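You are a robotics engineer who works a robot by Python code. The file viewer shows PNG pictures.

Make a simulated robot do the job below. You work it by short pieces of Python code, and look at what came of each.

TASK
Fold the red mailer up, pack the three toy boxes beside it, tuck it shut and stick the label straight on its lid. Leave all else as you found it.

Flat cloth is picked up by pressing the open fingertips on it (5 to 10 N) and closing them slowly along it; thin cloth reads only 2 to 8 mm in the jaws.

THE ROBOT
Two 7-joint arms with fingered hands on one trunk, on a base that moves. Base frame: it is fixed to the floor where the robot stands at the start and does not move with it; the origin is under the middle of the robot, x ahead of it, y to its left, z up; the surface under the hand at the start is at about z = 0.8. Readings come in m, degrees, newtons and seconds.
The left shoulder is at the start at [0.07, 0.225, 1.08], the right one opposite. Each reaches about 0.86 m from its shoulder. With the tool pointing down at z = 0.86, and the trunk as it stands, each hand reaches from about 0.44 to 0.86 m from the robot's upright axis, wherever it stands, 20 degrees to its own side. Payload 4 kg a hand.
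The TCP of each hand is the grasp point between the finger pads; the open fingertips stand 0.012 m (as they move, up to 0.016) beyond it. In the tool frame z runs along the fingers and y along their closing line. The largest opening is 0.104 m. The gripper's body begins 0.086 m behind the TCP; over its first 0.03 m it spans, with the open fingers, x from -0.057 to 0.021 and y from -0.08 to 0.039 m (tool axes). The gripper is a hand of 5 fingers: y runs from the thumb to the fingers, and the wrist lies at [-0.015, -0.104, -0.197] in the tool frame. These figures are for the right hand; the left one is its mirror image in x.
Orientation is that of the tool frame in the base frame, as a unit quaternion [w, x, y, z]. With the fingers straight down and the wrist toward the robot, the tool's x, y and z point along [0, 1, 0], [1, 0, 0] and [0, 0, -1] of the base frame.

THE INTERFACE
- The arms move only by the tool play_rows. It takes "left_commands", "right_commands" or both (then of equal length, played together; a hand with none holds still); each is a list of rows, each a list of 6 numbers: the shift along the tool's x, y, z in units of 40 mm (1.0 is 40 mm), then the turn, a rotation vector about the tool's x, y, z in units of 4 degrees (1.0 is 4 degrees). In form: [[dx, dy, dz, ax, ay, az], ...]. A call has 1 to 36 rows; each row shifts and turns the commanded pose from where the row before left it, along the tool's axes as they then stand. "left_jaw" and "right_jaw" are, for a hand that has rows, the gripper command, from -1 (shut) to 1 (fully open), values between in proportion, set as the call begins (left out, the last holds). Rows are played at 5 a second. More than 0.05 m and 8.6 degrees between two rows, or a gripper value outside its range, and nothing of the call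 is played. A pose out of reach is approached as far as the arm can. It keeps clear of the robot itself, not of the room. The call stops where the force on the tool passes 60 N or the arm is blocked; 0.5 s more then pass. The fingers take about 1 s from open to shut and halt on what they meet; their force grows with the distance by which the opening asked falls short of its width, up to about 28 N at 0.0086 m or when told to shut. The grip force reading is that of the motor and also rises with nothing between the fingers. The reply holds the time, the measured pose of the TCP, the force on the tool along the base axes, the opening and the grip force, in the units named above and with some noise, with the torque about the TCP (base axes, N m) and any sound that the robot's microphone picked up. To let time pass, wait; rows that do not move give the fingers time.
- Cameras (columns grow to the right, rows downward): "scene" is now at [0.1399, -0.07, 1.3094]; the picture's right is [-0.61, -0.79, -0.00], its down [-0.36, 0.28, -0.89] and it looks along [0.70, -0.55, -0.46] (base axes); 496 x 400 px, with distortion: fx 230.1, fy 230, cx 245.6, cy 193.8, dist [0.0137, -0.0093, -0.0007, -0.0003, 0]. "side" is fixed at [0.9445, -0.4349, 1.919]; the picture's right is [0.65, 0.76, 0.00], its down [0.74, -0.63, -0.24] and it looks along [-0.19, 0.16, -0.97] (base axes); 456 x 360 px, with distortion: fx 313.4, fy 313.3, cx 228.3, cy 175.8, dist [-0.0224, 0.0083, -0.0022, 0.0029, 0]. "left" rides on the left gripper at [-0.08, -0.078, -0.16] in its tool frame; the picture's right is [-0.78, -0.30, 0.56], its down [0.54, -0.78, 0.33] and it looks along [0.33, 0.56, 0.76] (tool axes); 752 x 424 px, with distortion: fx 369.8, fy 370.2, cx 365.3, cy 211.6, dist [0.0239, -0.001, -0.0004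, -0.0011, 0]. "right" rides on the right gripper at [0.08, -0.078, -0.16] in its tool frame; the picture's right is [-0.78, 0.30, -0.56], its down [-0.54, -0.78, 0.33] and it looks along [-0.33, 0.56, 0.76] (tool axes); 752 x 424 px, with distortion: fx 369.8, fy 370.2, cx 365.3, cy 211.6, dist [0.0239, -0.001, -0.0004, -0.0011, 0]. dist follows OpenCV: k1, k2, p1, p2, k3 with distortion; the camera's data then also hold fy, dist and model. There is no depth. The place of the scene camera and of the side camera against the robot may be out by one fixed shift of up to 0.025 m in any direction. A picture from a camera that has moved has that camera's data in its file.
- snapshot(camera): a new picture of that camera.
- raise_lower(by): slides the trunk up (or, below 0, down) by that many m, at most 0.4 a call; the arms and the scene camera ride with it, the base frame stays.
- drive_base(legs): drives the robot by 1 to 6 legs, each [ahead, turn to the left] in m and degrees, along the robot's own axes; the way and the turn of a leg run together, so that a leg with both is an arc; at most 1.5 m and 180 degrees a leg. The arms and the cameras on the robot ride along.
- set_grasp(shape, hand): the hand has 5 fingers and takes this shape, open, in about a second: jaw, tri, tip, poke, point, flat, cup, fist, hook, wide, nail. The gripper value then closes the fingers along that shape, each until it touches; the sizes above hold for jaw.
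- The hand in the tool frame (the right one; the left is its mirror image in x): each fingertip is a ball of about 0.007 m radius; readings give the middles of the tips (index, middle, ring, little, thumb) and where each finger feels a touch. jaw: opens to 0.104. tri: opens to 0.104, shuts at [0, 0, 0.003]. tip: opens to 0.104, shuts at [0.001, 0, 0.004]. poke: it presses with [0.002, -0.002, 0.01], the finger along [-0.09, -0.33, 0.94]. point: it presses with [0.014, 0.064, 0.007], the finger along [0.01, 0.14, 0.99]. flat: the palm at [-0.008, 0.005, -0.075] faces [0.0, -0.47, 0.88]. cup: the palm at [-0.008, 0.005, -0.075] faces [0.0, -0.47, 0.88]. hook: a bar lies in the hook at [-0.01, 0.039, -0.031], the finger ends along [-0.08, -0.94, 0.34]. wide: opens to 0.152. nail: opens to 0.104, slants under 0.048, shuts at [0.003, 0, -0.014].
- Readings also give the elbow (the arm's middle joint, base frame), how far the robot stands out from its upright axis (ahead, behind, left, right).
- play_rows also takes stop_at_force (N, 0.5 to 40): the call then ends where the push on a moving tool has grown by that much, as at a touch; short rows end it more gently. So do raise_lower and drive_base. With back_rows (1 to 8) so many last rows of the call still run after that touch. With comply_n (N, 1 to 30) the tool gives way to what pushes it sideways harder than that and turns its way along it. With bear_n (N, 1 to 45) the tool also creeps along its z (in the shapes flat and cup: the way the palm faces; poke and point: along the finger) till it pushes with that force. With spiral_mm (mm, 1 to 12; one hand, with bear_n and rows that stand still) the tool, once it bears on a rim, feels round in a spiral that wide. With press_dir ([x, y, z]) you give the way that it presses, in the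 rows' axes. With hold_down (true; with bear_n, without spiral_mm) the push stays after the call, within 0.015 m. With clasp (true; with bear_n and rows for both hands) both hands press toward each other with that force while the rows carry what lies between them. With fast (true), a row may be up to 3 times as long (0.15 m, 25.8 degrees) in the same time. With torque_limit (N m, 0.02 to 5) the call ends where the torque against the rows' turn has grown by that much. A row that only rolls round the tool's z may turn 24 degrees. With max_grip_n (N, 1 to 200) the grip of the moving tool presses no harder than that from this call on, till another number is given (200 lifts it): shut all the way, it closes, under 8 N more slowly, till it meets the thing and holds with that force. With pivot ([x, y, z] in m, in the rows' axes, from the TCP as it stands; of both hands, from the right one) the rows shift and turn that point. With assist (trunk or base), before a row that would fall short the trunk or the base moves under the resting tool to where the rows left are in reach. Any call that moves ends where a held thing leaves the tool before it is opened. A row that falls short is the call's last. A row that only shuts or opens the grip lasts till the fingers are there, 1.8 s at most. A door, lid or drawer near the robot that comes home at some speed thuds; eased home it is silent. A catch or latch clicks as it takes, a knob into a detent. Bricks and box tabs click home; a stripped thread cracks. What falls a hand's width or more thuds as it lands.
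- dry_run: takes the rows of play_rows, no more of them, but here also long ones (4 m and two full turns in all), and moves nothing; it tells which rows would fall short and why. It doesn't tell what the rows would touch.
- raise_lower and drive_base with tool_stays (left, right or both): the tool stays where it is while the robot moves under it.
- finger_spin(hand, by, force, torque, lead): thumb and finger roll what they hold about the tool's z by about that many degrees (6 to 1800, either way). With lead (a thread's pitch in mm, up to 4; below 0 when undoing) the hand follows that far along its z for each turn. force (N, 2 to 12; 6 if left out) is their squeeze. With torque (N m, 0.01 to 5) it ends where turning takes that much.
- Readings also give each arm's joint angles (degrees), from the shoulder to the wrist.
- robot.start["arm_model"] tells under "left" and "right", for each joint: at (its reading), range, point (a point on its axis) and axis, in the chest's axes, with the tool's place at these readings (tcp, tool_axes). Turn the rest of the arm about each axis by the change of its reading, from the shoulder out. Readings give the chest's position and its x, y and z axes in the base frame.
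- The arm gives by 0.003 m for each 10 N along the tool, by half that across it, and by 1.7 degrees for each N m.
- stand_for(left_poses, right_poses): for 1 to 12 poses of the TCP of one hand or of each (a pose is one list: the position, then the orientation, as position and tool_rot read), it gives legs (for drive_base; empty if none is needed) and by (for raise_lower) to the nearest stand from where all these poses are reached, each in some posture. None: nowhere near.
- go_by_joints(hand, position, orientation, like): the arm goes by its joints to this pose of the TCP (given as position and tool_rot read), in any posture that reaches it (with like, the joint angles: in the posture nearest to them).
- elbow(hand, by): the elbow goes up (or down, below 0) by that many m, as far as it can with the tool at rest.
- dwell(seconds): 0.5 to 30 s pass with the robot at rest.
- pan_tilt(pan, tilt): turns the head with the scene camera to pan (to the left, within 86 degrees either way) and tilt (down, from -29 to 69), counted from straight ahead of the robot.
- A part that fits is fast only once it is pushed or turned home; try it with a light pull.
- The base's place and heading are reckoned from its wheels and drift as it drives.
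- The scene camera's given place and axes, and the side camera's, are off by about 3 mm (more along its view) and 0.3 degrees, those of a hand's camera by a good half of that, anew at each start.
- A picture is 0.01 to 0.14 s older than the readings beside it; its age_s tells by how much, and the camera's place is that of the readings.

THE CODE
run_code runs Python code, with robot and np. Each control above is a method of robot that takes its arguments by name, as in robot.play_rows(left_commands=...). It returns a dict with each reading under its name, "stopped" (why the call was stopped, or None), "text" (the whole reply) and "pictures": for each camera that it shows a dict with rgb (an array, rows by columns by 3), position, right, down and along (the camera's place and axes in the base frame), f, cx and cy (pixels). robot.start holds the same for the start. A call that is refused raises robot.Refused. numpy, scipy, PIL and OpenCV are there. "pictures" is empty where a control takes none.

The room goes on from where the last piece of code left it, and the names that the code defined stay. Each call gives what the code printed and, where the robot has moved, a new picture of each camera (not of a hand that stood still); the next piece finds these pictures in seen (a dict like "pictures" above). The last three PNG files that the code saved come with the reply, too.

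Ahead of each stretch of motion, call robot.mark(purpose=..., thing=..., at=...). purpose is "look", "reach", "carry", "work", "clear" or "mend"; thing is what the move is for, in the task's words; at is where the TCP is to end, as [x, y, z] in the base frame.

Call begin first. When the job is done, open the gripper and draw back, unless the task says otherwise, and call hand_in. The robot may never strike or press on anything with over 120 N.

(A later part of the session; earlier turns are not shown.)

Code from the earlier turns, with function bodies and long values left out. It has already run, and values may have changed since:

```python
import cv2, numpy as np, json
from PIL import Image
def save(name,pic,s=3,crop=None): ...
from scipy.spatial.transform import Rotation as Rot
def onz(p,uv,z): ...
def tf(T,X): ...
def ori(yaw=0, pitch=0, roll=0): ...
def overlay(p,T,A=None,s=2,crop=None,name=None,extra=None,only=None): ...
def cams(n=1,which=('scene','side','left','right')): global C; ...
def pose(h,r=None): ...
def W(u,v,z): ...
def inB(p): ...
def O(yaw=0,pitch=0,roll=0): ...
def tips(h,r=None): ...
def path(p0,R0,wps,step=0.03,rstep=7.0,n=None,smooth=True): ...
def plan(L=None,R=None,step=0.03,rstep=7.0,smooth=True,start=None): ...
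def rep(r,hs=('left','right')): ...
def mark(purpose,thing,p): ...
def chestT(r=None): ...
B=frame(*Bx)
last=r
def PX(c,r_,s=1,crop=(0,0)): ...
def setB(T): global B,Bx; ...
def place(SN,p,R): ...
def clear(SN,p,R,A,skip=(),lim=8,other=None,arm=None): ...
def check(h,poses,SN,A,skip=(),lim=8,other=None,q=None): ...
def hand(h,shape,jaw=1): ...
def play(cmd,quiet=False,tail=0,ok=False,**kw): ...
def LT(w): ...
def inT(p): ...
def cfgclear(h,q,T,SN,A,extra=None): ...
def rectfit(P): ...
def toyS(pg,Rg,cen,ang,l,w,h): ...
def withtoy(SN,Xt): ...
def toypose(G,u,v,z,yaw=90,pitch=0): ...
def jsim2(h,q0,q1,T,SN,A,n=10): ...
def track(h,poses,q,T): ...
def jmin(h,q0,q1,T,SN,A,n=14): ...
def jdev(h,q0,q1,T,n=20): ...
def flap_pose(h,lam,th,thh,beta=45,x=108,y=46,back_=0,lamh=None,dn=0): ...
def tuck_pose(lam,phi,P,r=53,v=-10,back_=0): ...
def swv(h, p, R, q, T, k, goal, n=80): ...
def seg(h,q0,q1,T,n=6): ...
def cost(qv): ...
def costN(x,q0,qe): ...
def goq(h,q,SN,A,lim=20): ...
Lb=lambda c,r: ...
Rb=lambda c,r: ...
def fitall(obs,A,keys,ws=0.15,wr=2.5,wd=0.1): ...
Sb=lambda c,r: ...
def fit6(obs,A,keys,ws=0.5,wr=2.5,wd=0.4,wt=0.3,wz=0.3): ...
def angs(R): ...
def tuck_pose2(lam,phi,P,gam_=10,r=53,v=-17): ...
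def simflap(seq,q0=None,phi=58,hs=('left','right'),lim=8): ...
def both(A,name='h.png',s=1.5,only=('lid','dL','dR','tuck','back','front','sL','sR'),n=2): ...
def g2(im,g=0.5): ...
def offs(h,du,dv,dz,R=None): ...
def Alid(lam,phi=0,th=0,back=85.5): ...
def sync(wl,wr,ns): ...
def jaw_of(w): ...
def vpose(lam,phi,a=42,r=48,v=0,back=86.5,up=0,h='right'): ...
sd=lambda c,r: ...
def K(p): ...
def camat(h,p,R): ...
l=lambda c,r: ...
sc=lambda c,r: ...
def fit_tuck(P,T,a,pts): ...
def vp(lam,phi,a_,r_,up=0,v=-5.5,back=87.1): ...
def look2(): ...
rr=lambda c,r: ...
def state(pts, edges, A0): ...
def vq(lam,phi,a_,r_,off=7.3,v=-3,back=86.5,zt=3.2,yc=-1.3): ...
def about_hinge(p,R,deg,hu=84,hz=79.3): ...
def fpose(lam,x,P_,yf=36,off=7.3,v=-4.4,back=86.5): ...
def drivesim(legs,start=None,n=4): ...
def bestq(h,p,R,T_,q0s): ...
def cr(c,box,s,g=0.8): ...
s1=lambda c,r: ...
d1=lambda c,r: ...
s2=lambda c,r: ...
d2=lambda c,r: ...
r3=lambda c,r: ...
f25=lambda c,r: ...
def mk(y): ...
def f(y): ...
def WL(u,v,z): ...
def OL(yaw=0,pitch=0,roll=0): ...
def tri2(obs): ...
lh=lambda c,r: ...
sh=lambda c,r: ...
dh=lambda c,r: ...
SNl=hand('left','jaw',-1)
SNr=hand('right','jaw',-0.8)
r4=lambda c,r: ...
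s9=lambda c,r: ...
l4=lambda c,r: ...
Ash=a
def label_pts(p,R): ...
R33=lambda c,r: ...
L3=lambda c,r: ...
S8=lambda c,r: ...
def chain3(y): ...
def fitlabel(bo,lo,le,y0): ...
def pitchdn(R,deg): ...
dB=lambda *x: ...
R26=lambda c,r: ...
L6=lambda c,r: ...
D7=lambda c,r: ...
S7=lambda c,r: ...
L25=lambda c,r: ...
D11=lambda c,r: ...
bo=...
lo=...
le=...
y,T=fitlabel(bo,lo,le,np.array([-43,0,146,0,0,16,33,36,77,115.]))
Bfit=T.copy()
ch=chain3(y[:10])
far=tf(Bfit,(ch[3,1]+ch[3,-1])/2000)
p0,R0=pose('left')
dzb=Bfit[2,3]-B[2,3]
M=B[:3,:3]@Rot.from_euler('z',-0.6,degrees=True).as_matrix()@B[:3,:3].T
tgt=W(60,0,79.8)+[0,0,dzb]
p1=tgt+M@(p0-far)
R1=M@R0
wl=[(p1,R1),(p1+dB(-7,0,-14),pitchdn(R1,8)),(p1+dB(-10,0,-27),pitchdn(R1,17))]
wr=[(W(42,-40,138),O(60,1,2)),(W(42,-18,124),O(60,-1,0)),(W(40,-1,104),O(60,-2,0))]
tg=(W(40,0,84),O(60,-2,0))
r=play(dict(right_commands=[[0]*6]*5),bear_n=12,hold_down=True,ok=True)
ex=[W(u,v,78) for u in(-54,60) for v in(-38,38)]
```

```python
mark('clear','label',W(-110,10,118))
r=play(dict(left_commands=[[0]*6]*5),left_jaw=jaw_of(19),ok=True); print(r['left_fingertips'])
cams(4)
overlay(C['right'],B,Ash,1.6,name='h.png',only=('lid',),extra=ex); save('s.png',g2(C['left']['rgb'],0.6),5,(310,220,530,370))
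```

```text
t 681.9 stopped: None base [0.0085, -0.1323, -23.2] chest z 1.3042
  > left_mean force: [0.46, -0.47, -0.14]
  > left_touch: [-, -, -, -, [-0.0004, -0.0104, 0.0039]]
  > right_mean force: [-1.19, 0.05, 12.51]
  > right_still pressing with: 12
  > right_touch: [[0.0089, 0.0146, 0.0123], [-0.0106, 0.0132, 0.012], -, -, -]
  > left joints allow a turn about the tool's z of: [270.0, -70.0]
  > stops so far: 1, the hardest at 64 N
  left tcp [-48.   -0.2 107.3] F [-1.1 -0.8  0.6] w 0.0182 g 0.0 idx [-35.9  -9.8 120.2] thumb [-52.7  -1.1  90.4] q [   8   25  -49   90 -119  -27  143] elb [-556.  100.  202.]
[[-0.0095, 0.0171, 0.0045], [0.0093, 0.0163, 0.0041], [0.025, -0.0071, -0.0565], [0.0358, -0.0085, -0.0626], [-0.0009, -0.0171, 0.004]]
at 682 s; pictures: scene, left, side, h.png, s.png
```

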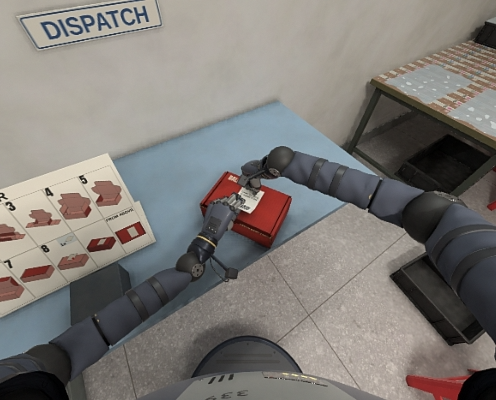

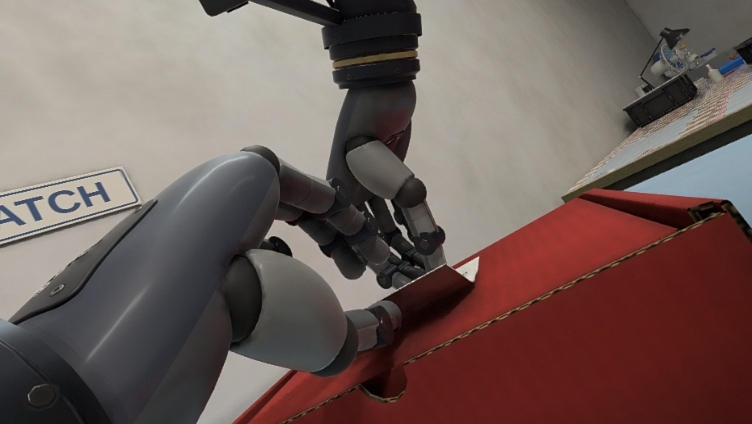

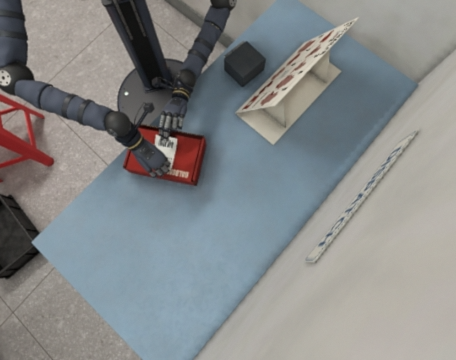

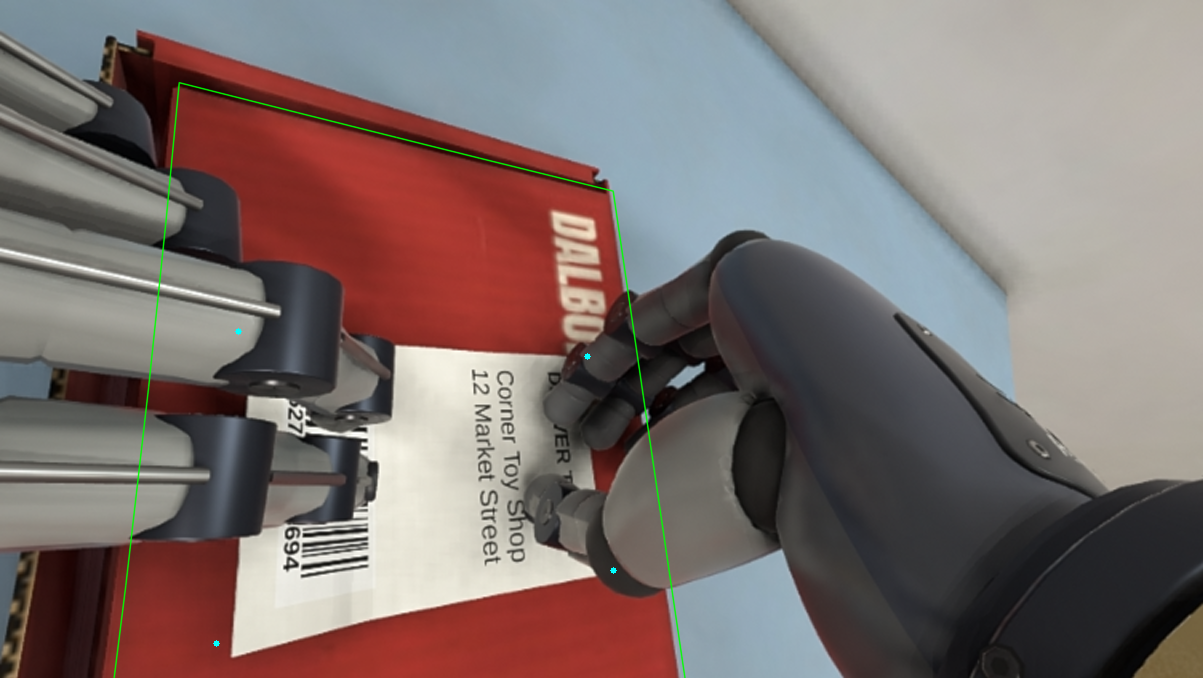

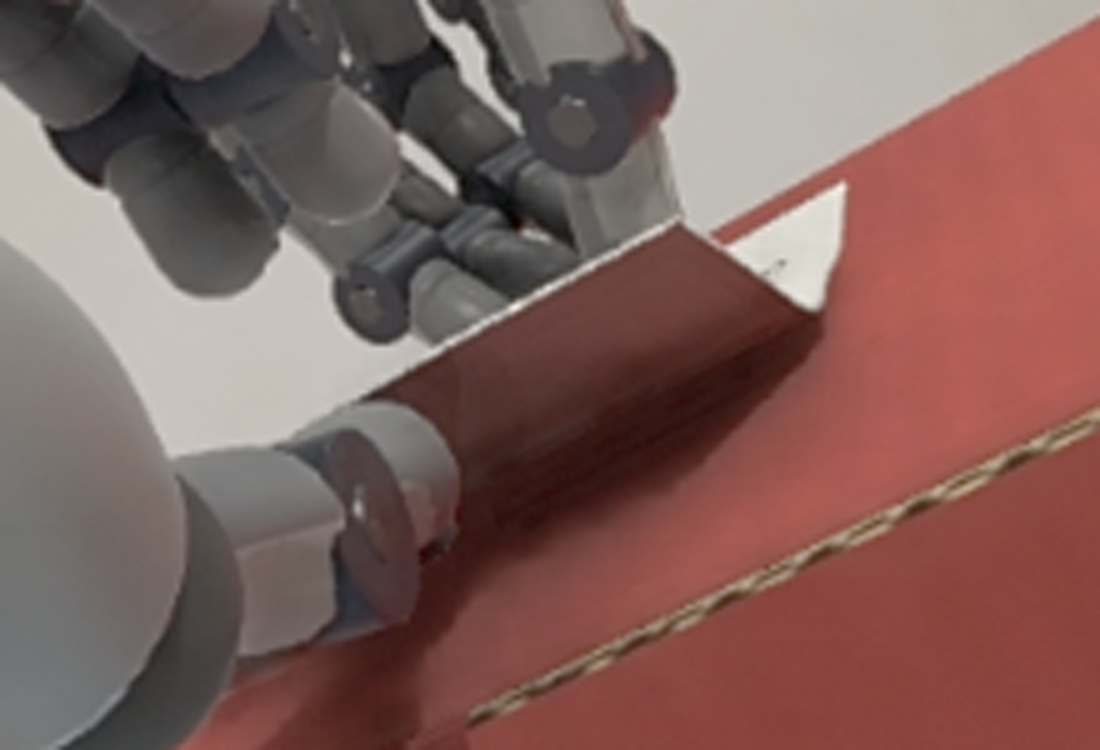

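```python
r=play(sync([offs('left',-8,0,0.5),offs('left',-24,0,3)],None,[2,3]),stop_at_force=2.5,ok=True); rep(r,('right',))
cams(4)
overlay(C['right'],B,Ash,1.6,name='h.png',only=('lid',),extra=ex); save('s.png',g2(C['left']['rgb'],0.6),5,(310,220,530,370))
```

```text
t 682.9 stopped: stopped in row 2 (left hand): the force on the tool changed by as much as was asked; the commanded pose now lies on the row's line, as far along as the tool got base [0.0085, -0.1323, -23.2] chest z 1.3042
  > left_touch: [-, -, -, -, [-0.0002, -0.0112, 0.0041]]
  > right_still pressing with: 12
  > right_touch: [[0.0087, 0.0164, 0.012], [-0.0099, 0.0128, 0.0129], -, -, -]
  > left joints allow a turn about the tool's z of: [270.0, -70.0]
  > stops so far: 1, the hardest at 64 N
  > stopped in row 2 (left hand): the force on the tool changed by as much as was asked; the commanded pose now lies on the row's line, as far along as the tool got
  left tcp [-48.3  -0.1 106.5] F [ 0.3 -0.9 -0.1] w 0.0214 g 0.0 idx [-36.2  -9.6 119.4] thumb [-54.7   0.1  88.8] q [   8   26  -50   90 -119  -28  143] elb [-556.  101.  204.]
t 682.9 stopped: stopped in row 2 (left hand): the force on the tool changed by as much as was asked; the commanded pose now lies on the row's line, as far along as the tool got base [0.0085, -0.1323, -23.2] chest z 1.3042
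  > left_touch: [-, -, -, -, [-0.0002, -0.0112, 0.0041]]
  > right_still pressing with: 12
  > right_touch: [[0.0087, 0.0164, 0.012], [-0.0099, 0.0128, 0.0129], -, -, -]
  > left joints allow a turn about the tool's z of: [270.0, -70.0]
  > stops so far: 1, the hardest at 64 N
  > stopped in row 2 (left hand): the force on the tool changed by as much as was asked; the commanded pose now lies on the row's line, as far along as the tool got
  right tcp [41.   1.2 90.6] F [-1.  -0.3 11.8] w 0.0178 g 0.0 idx [42.7 17.  86.4] thumb [ 33.5 -12.7  88.3] q [ 58  19 -78  75  45 -50  29] elb [ -56. -394.  340.]
at 683 s; pictures: scene, left, side, h.png, s.png
```

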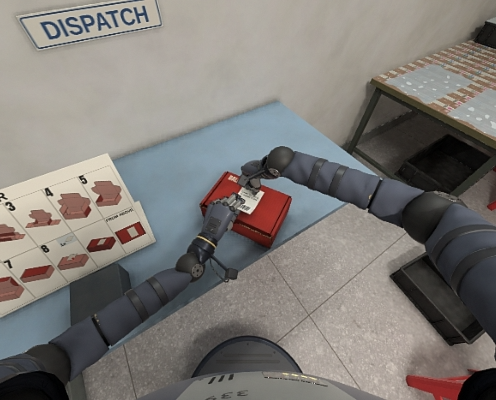

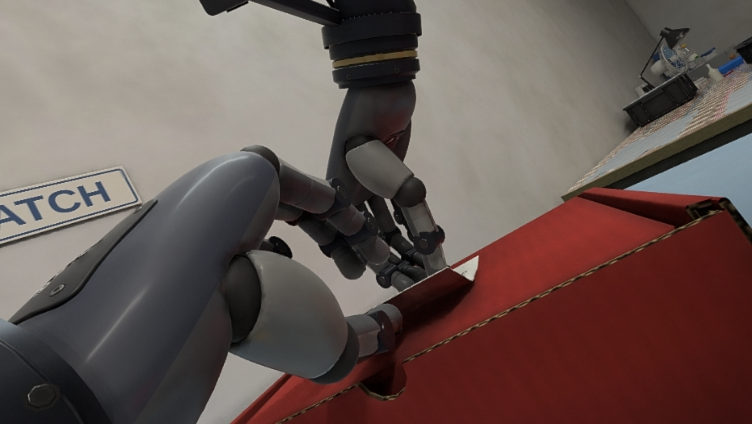

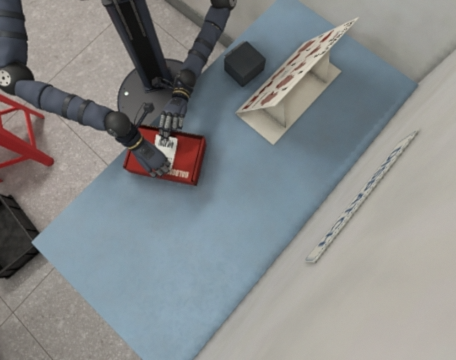

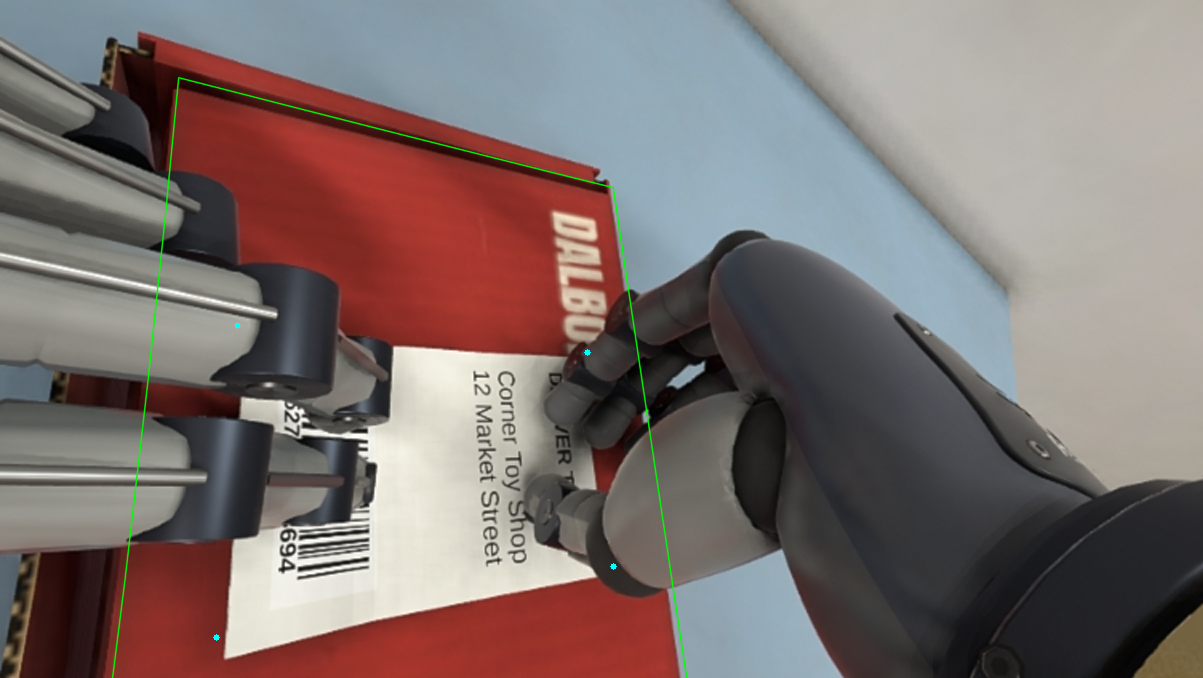

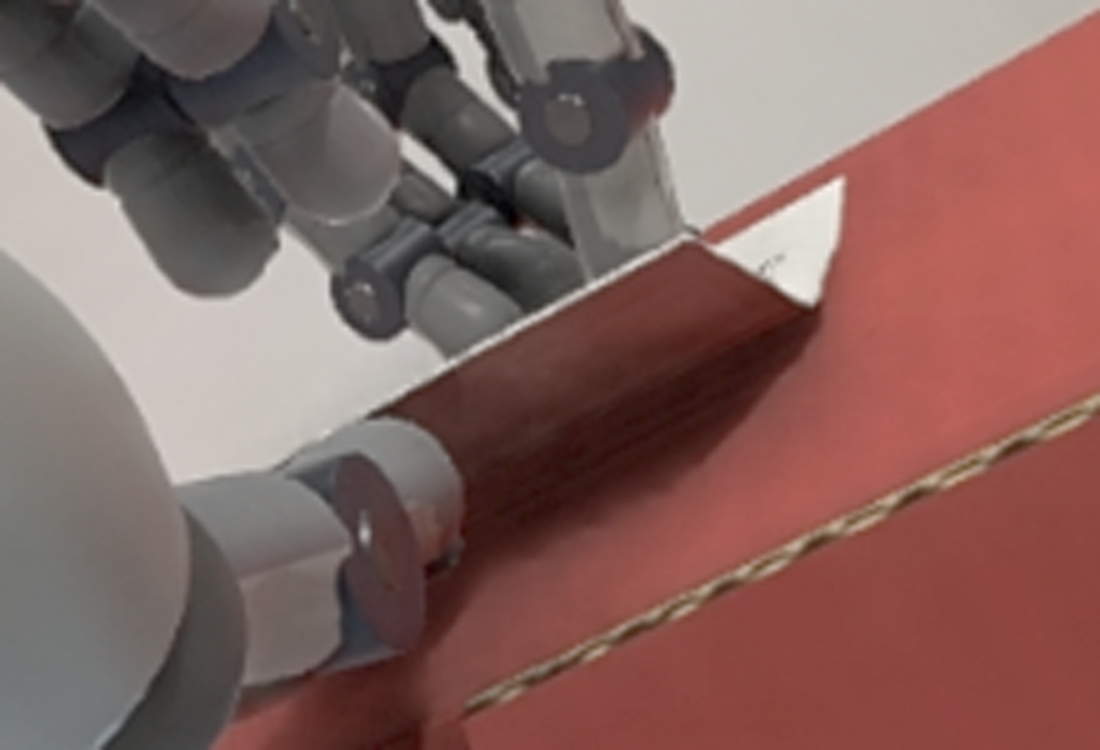

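```python
r=play(dict(right_commands=[[0]*6]*5),bear_n=20,hold_down=True,ok=True)
p0,R0=pose('left'); c=p0+R0@np.array([0,-0.011,0.004])
def rollback(deg,du,dz):
    M=Rot.from_rotvec(np.radians(deg)*B[:3,1]).as_matrix(); return (c+M@(p0-c)+dB(du,0,dz),M@R0)
wl=[rollback(8,-1.5,0.5),rollback(16,-5,1.5),rollback(20,-14,4)]
Xo,ro,_=place(hand('right','jaw',jaw_of(16)),*pose('right'))
for p,R in wl: print(inB(p),clear(hand('left','jaw',jaw_of(20)),p,R,Ash,lim=45,other=(Xo,ro)))
mark('clear','label',wl[-1][0])
r=play(sync(wl,None,[3,3,3]),stop_at_force=12,ok=True); rep(r,('right',))
cams(4)
overlay(C['right'],B,Ash,1.6,name='h.png',only=('lid',),extra=ex); save('s.png',g2(C['left']['rgb'],0.6),4,(300,200,600,400))
```

```text
t 684.4 stopped: None base [0.0085, -0.1323, -23.2] chest z 1.3049
  > left_mean force: [0.45, -0.43, -0.77]
  > left_touch: [-, -, -, -, [0.0007, -0.0096, 0.0038]]
  > right_mean force: [-0.71, -0.53, 17.53]
  > right_still pressing with: 20
  > right_touch: [[0.008, 0.0154, 0.0109], [-0.01, 0.0124, 0.0107], -, -, -]
  > right joints allow a turn about the tool's z of: [100.0, -70.0]
  > stops so far: 1, the hardest at 64 N
  right tcp [41.3  1.9 90.9] F [ 0.3 -2.  19. ] w 0.0178 g 0.1 idx [43.8 17.  88.3] thumb [ 33.8 -12.1  88.3] q [ 58  19 -78  75  44 -50  28] elb [ -56. -392.  340.]
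[-47.4   0.5 107.5] front/thumb:13 lid/thumb:8 tuck/thumb:11
[-49.4   0.5 108. ] front/thumb:17 lid/thumb:10 tuck/thumb:13 other/idx:35
[-57.6   0.5 110.1] front/thumb:17 lid/thumb:13 tuck/thumb:13 other/idx:32
t 686.8 stopped: None base [0.0085, -0.1323, -23.2] chest z 1.3053
  > right_still pressing with: 20
  > right_touch: [[0.009, 0.0155, 0.0116], [-0.0095, 0.0137, 0.0111], -, -, -]
  > left joints allow a turn about the tool's z of: [300.0, 0.0]
  > stops so far: 1, the hardest at 64 N
  left tcp [-58.7   1.7 110.6] F [ 0.1  0.4 -0.3] w 0.0199 g 0.2 idx [-43.   -7.8 118.5] thumb [-70.    1.3  96.6] q [  -9   -5   -9  104 -138   27  131] elb [-558.  -84.  176.]
t 686.8 stopped: None base [0.0085, -0.1323, -23.2] chest z 1.3053
  > right_still pressing with: 20
  > right_touch: [[0.009, 0.0155, 0.0116], [-0.0095, 0.0137, 0.0111], -, -, -]
  > left joints allow a turn about the tool's z of: [300.0, 0.0]
  > stops so far: 1, the hardest at 64 N
  right tcp [39.5  1.2 90.1] F [-1.6 -2.9 20.5] w 0.0183 g 0.1 idx [41.5 17.1 86. ] thumb [ 32.  -12.7  87.5] q [ 58  19 -78  75  44 -50  28] elb [ -56. -392.  340.]
at 687 s; pictures: scene, left, side, h.png, s.png
```

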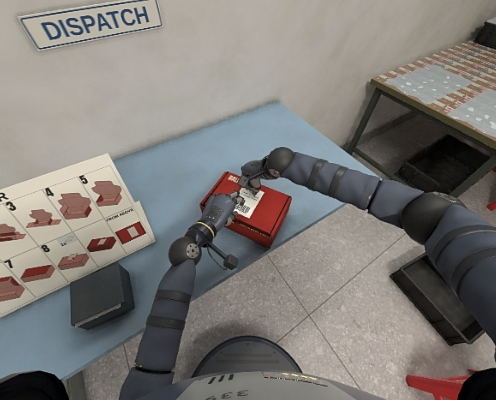

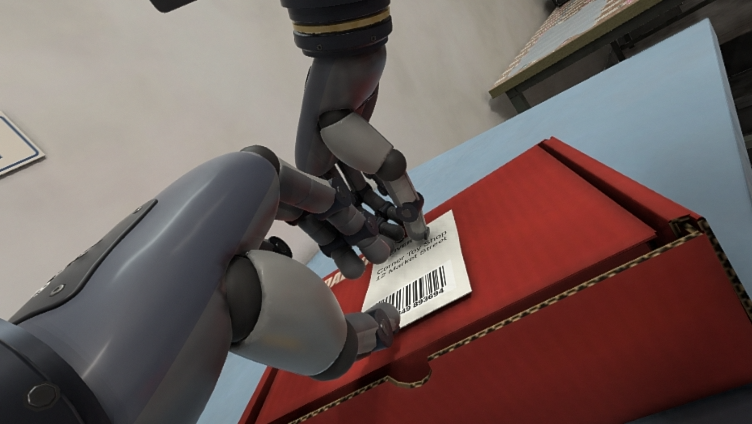

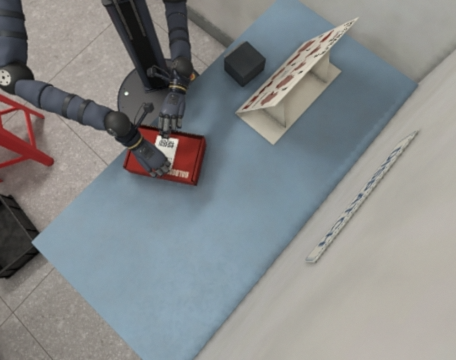

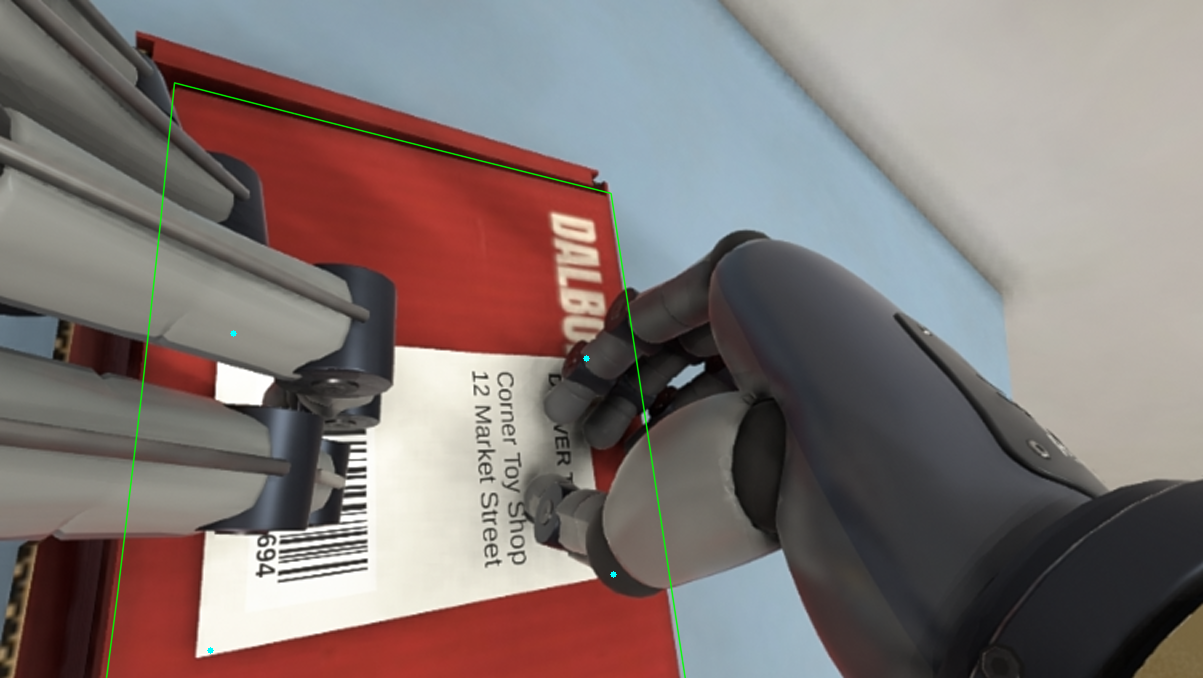

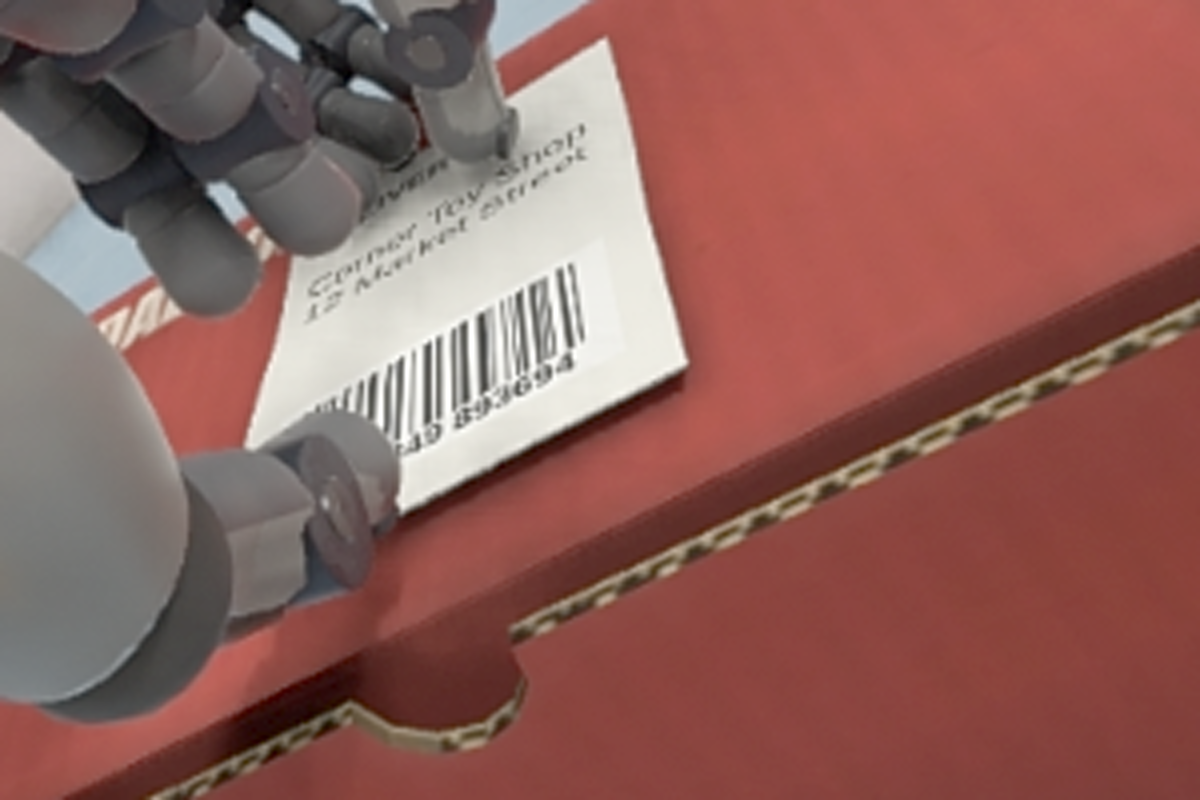

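```python
cams(3)
Image.fromarray(np.vstack([overlay(C['left'],B,Ash,1.5,only=('lid',),extra=ex),overlay(C['right'],B,Ash,1.5,only=('lid',),extra=ex)]).astype(np.uint8)).save('h.png')
save('s.png',C['scene'],2.5); save('d.png',C['side'],2.5)
rep(last)
print([inB(t) for t in tips('left')]); print([inB(t) for t in tips('right')])
```

```text
t 686.8 stopped: None base [0.0085, -0.1323, -23.2] chest z 1.3053
  > right_still pressing with: 20
  > right_touch: [[0.009, 0.0155, 0.0116], [-0.0095, 0.0137, 0.0111], -, -, -]
  > left joints allow a turn about the tool's z of: [300.0, 0.0]
  > stops so far: 1, the hardest at 64 N
  left tcp [-58.7   1.7 110.6] F [ 0.1  0.4 -0.3] w 0.0199 g 0.2 idx [-43.   -7.8 118.5] thumb [-70.    1.3  96.6] q [  -9   -5   -9  104 -138   27  131] elb [-558.  -84.  176.]
  right tcp [39.5  1.2 90.1] F [-1.6 -2.9 20.5] w 0.0183 g 0.1 idx [41.5 17.1 86. ] thumb [ 32.  -12.7  87.5] q [ 58  19 -78  75  44 -50  28] elb [ -56. -392.  340.]
[array([-43. ,  -7.8, 118.5]), array([-42.8,  10.3, 118.7]), array([-101. ,   27.4,  148.3]), array([-106. ,   38.2,  151.9]), array([-70. ,   1.3,  96.6])]
[array([41.5, 17.1, 86. ]), array([56.5,  8.6, 85.8]), array([70.7,  1.9, 89.8]), array([ 84.5,  -3.8, 101.3]), array([ 32. , -12.7,  87.5])]
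at 687 s; pictures: h.png, s.png, d.png
```

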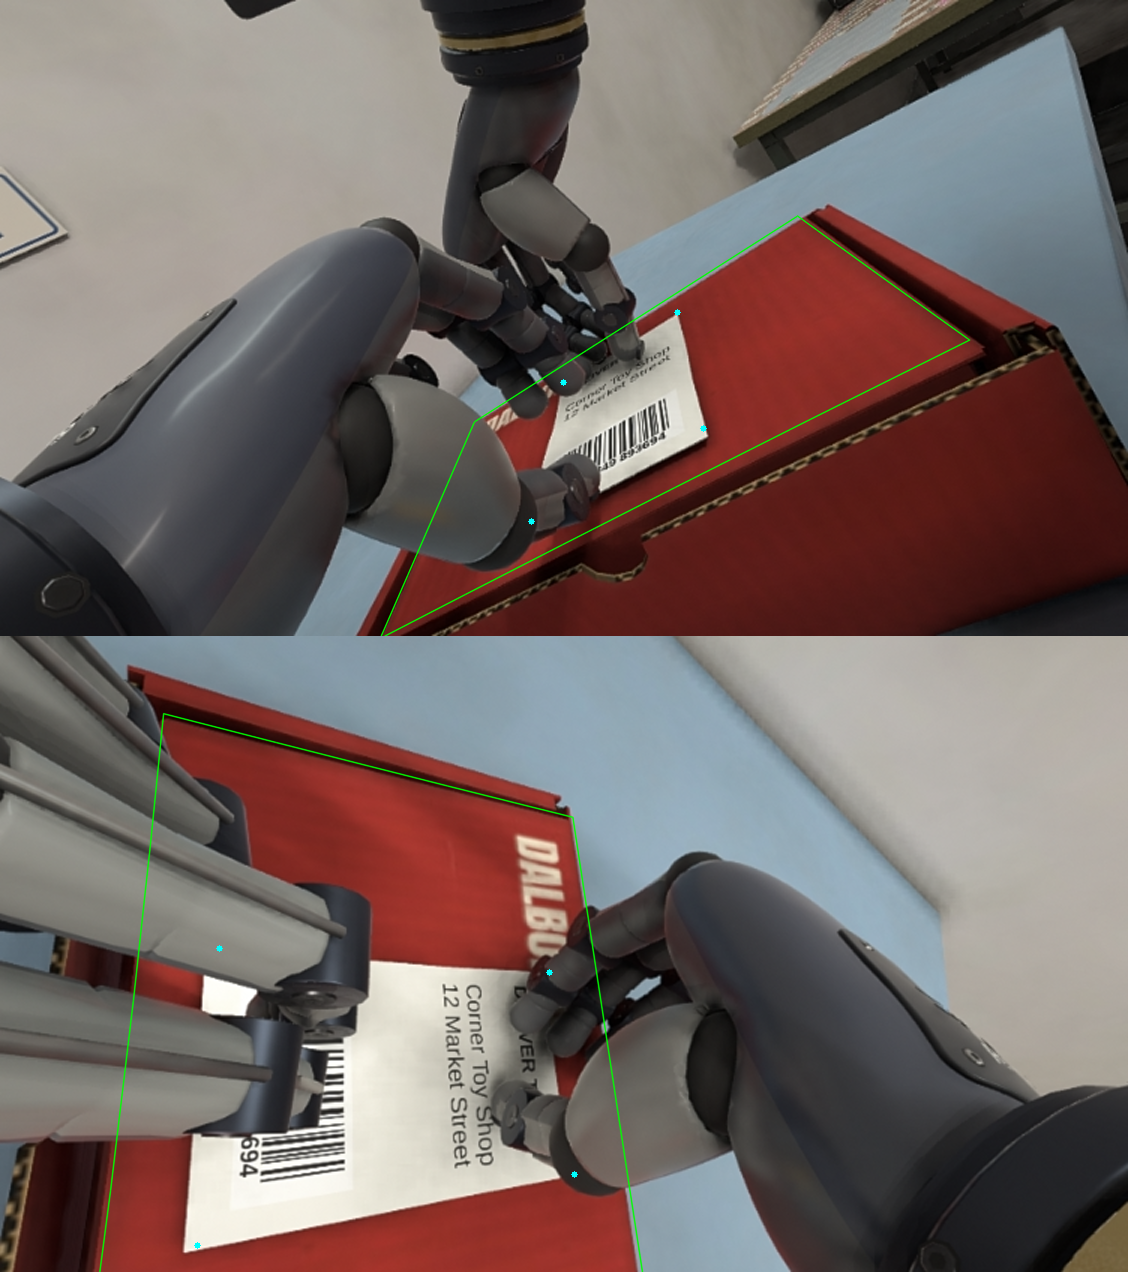

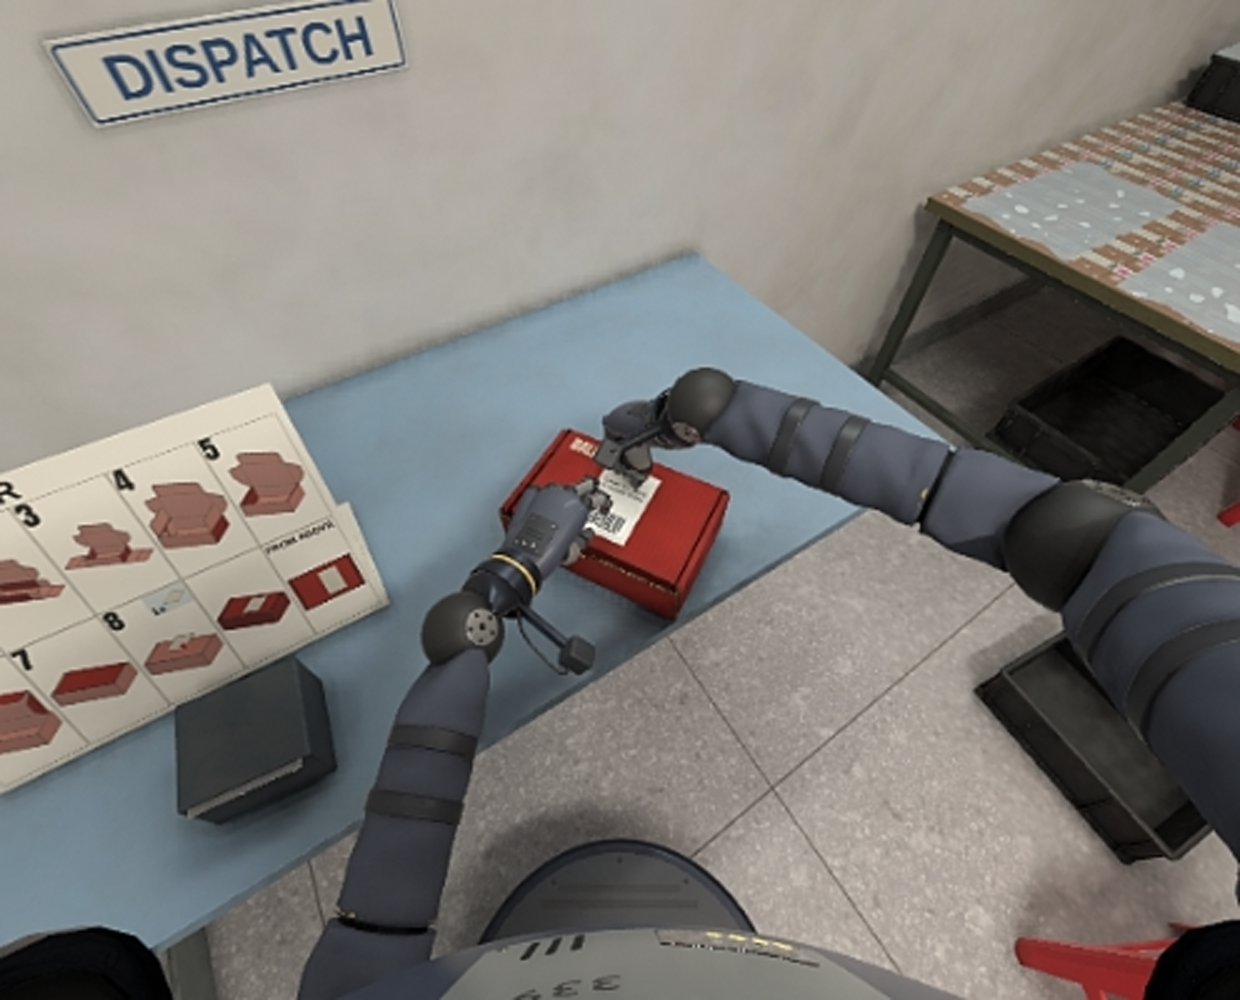

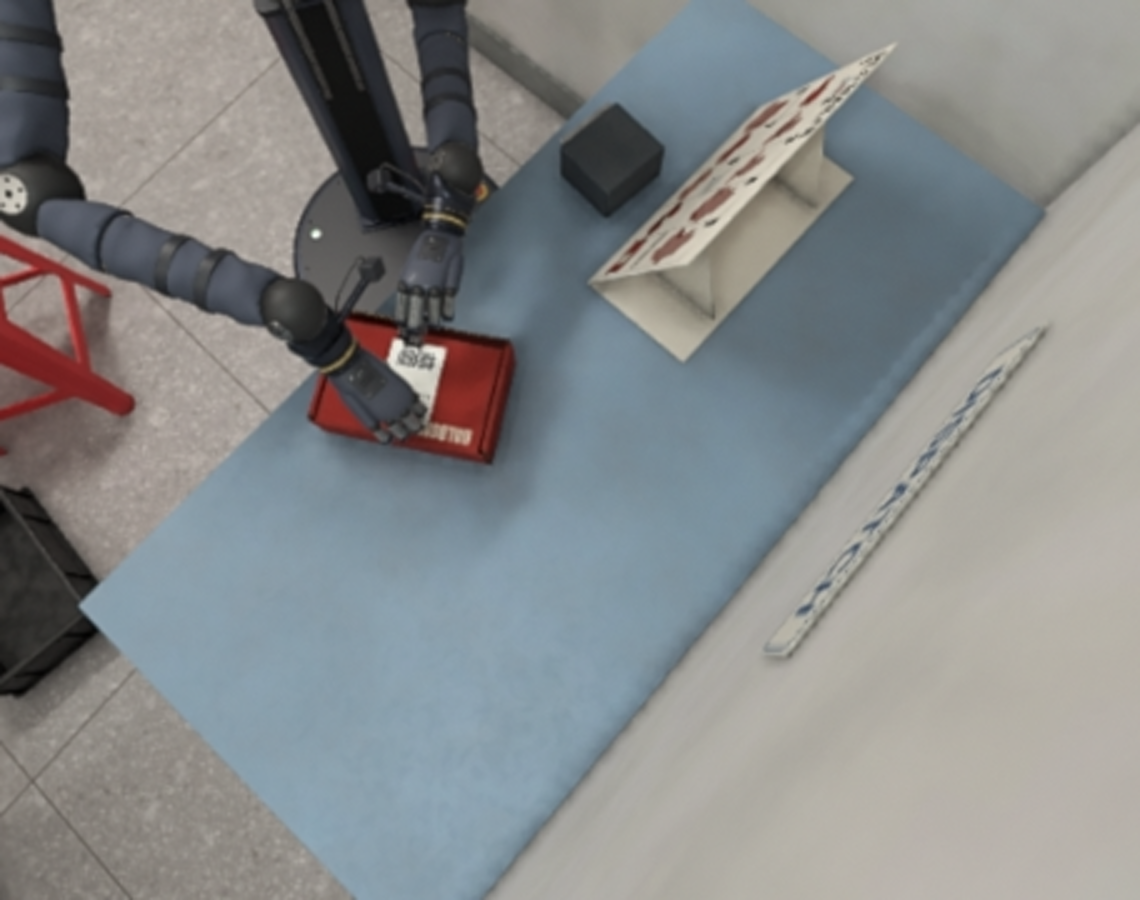

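```python
wl=[(W(-95,25,150),O(-3,41,0)),(W(-150,110,215),O(-12,38,0))]
cl=plan(L=wl,step=0.035)
print(len(cl['left_commands'])); print(robot.dry_run(**cl)['text'])
wr=[(W(36,1,104),O(62,0,0)),(W(-3,0,102),O(70,2,0)),(W(-41,0,100),O(70,2,0)),(W(-41,0,84),O(70,2,0)),(W(-21,35,84),O(70,2,0))]
print(robot.dry_run(**plan(R=wr))['text'])
q=check('left',path(*pose('left'),wl,0.035,7),SNl,Ash)
print(cfgclear('left',q,chestT(),SNl,Ash))
q=check('right',wr,SNr,Ash)
# mailer corners in table frame
for u,v in((-88,-128),(-88,128),(88,-128),(88,128)): print(u,v,inT(W(u,v,0)))
```

```text
6
every row is in reach
left fingertips at the last pose, as now bent (base frame): [[0.523, -0.183, 1.023], [0.539, -0.174, 1.023], [0.528, -0.117, 1.056], [0.535, -0.108, 1.06], [0.518, -0.153, 1.002]]
every row is in reach
right fingertips at the last pose, as now bent (base frame): [[0.559, -0.302, 0.869], [0.565, -0.318, 0.869], [0.571, -0.333, 0.873], [0.578, -0.346, 0.885], [0.532, -0.318, 0.869]]
0 [-78  12 132] [ -11   -9   -3  110 -135   36  126]  
1 [-96  26 151] [ -12   -6   -1  115 -134   41  128]  
2 [-112   42  168] [ -11   -3    2  119 -131   46  130]  
3 [-126   62  185] [ -10    1    5  121 -127   52  132]  
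4 [-139   84  201] [  -7    5    8  122 -123   57  133]  
5 [-150  110  215] [  -5   10   12  121 -117   60  135]  
tcp [-95. 395. 216.] elb [-400.  718.  181.] box 139/thumb card 149/lit
0 [ 36   1 104] [ 57  20 -75  77  44 -51  26]  
1 [ -3   0 102] [ 53  22 -74  84  44 -50  20]  
2 [-41   0 100] [ 49  21 -73  90  37 -54  26]  
3 [-41   0  84] [ 47  20 -72  88  36 -53  24]  lid/mid:-4
4 [-21  35  84] [ 50  14 -71  78  39 -51  19]  lid/mid:-5
-88 -128 [-268.9  220.5    0.9]
-88 128 [-48.4 350.5   0.9]
88 -128 [-179.6   68.9    0.9]
88 128 [ 41.  198.8   0.9]
at 687 s; pictures: scene, side
```

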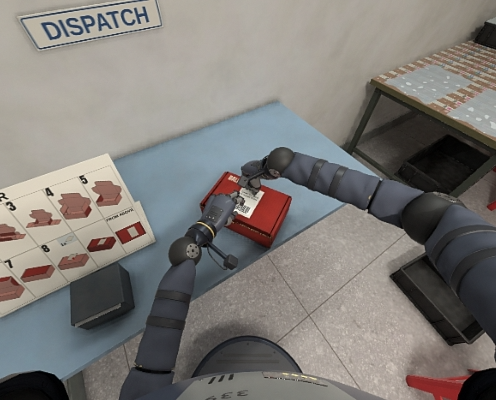

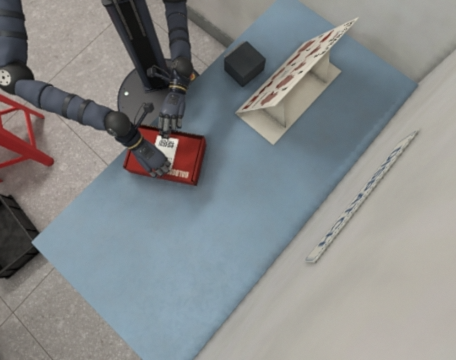

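```python
wl=[(W(-66,4,135),O(0,41,0)),(W(-105,45,180),O(-5,40,0)),(W(-155,115,225),O(-12,38,0))]
mark('clear','label',wl[-1][0])
r=play(plan(L=wl,step=0.035),left_jaw=jaw_of(70))
cams(2)
Image.fromarray(np.vstack([overlay(C['left'],B,Ash,1.5,only=('lid',),extra=ex),overlay(C['right'],B,Ash,1.5,only=('lid',),extra=ex)]).astype(np.uint8)).save('h.png')
```

```text
t 689.1 stopped: None base [0.0085, -0.1323, -23.2] chest z 1.3049
  > right_still pressing with: 20
  > right_touch: [[0.0087, 0.0159, 0.012], [-0.0087, 0.0128, 0.0126], -, -, -]
  > left joints allow a turn about the tool's z of: [260.0, -40.0]
  > stops so far: 1, the hardest at 64 N
  left tcp [-153.3  114.8  225.6] F [ 0.5  1.2 -0.2] w 0.07 g 0.2 idx [-120.    99.   248.5] thumb [-184.5  122.3  196.7] q [  -6   24    5  122 -113   50  143] elb [-620.   75.  202.]
at 689 s; pictures: scene, left, side, h.png
```

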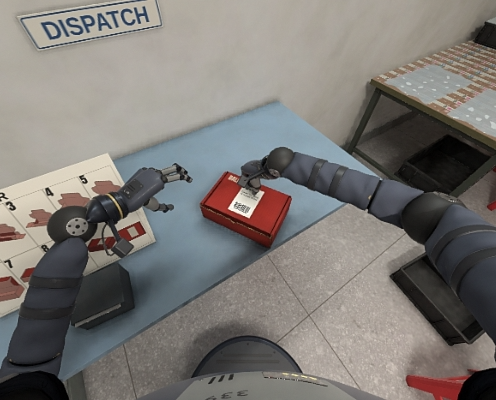

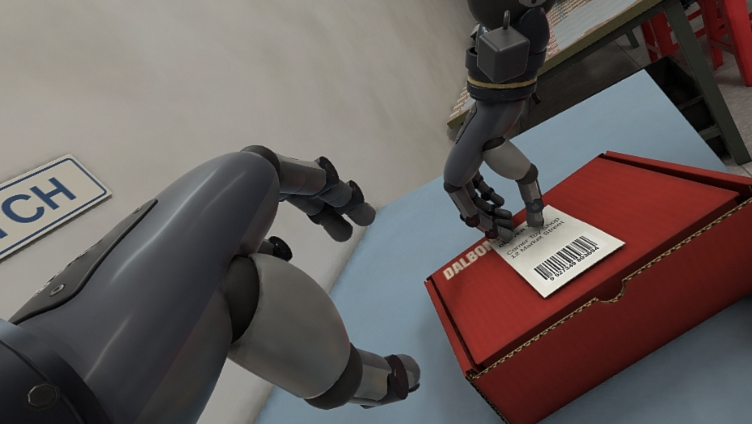

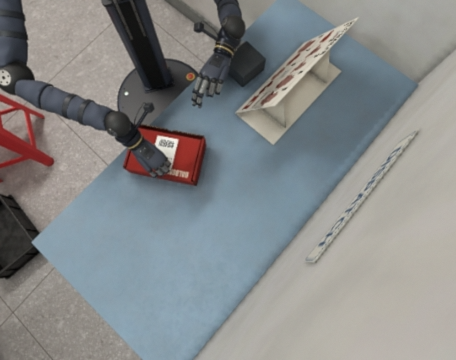

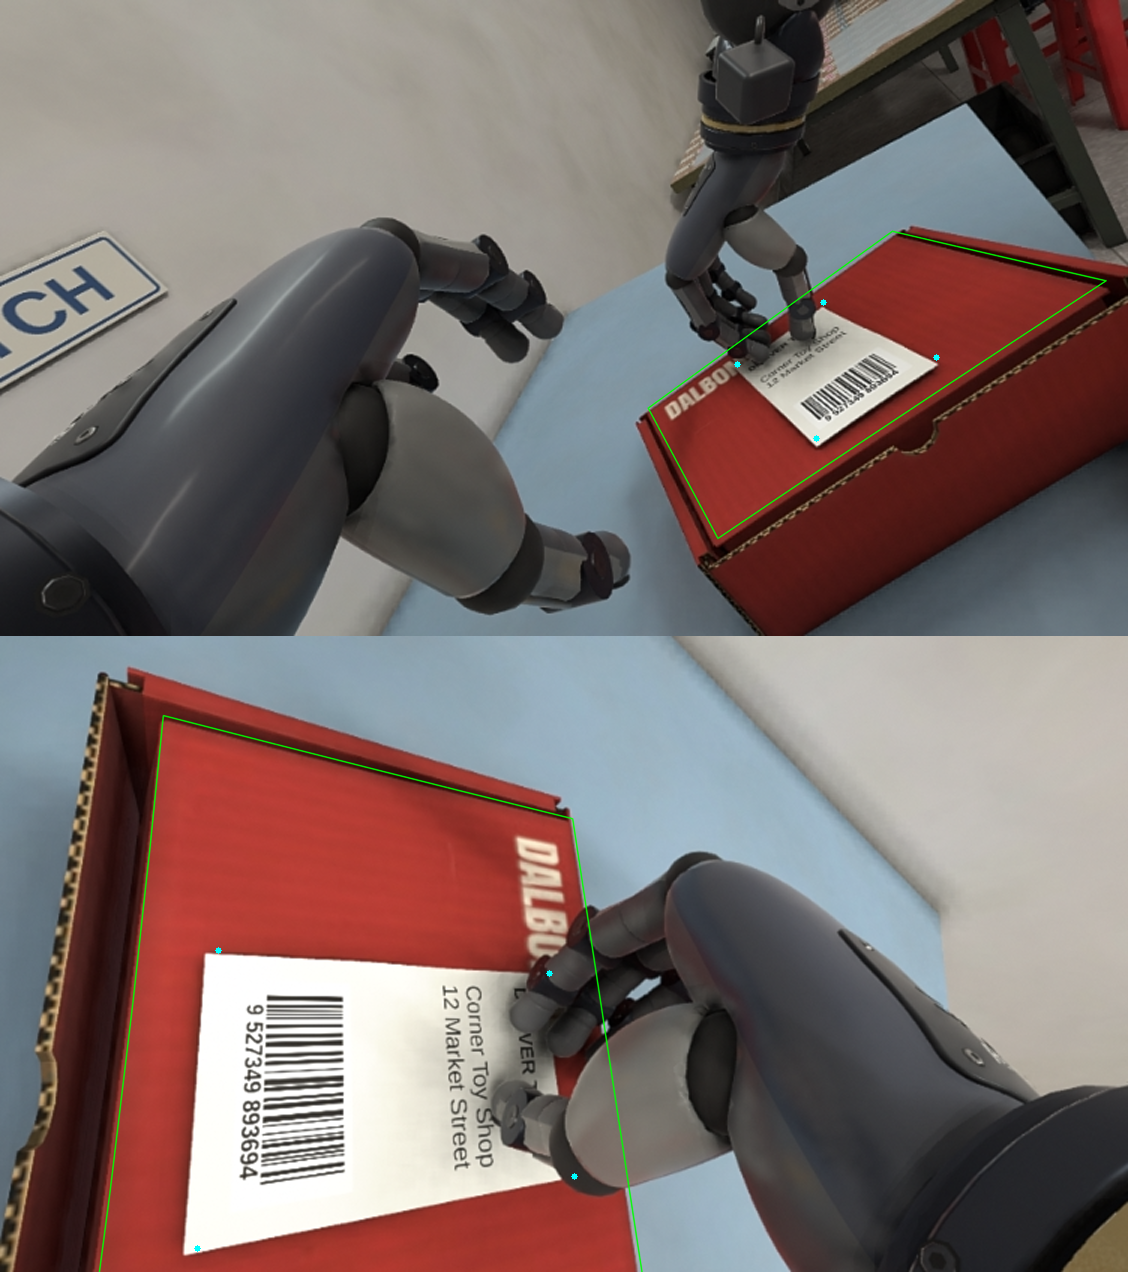

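```python
print(inB(onz(C['right'],np.array([205/1.5,(953-636)/1.5]),0.801+0.081)), inB(onz(C['right'],np.array([184/1.5,(1254-636)/1.5]),0.801+0.081)))
mark('work','label',W(-6,0,91))
p0,R0=pose('right')
# commanded pose is ~6 mm below the measured one
wr=[(W(39,1,106),O(61,-1,0)),(W(15,0,109),O(66,1,0)),(W(-6,0,103),O(70,2,0))]
r=play(sync(None,wr,[2,2,2]),right_jaw=jaw_of(30))
print([inB(t) for t in tips('right')])
```

```text
[-57.2  35.7  81. ] [-56.6 -38.6  81. ]
t 690.8 stopped: None base [0.0085, -0.1323, -23.2] chest z 1.3054
  > right joints allow a turn about the tool's z of: [120.0, -90.0]
  > stops so far: 1, the hardest at 64 N
  right tcp [-5.2 -1.8 92. ] F [-0.6  0.7 -0.5] w 0.0313 g 0.0 idx [-2.9 22.  88.7] thumb [-13.2 -23.   88.2] q [ 56  22 -79  84  45 -48  24] elb [ -56. -411.  331.]
[array([-2.9, 22. , 88.7]), array([12.4, 15.2, 87.9]), array([28. ,  8.7, 92.2]), array([ 43.2,   7.1, 103.9]), array([-13.2, -23. ,  88.2])]
at 691 s; pictures: scene, right, side
```

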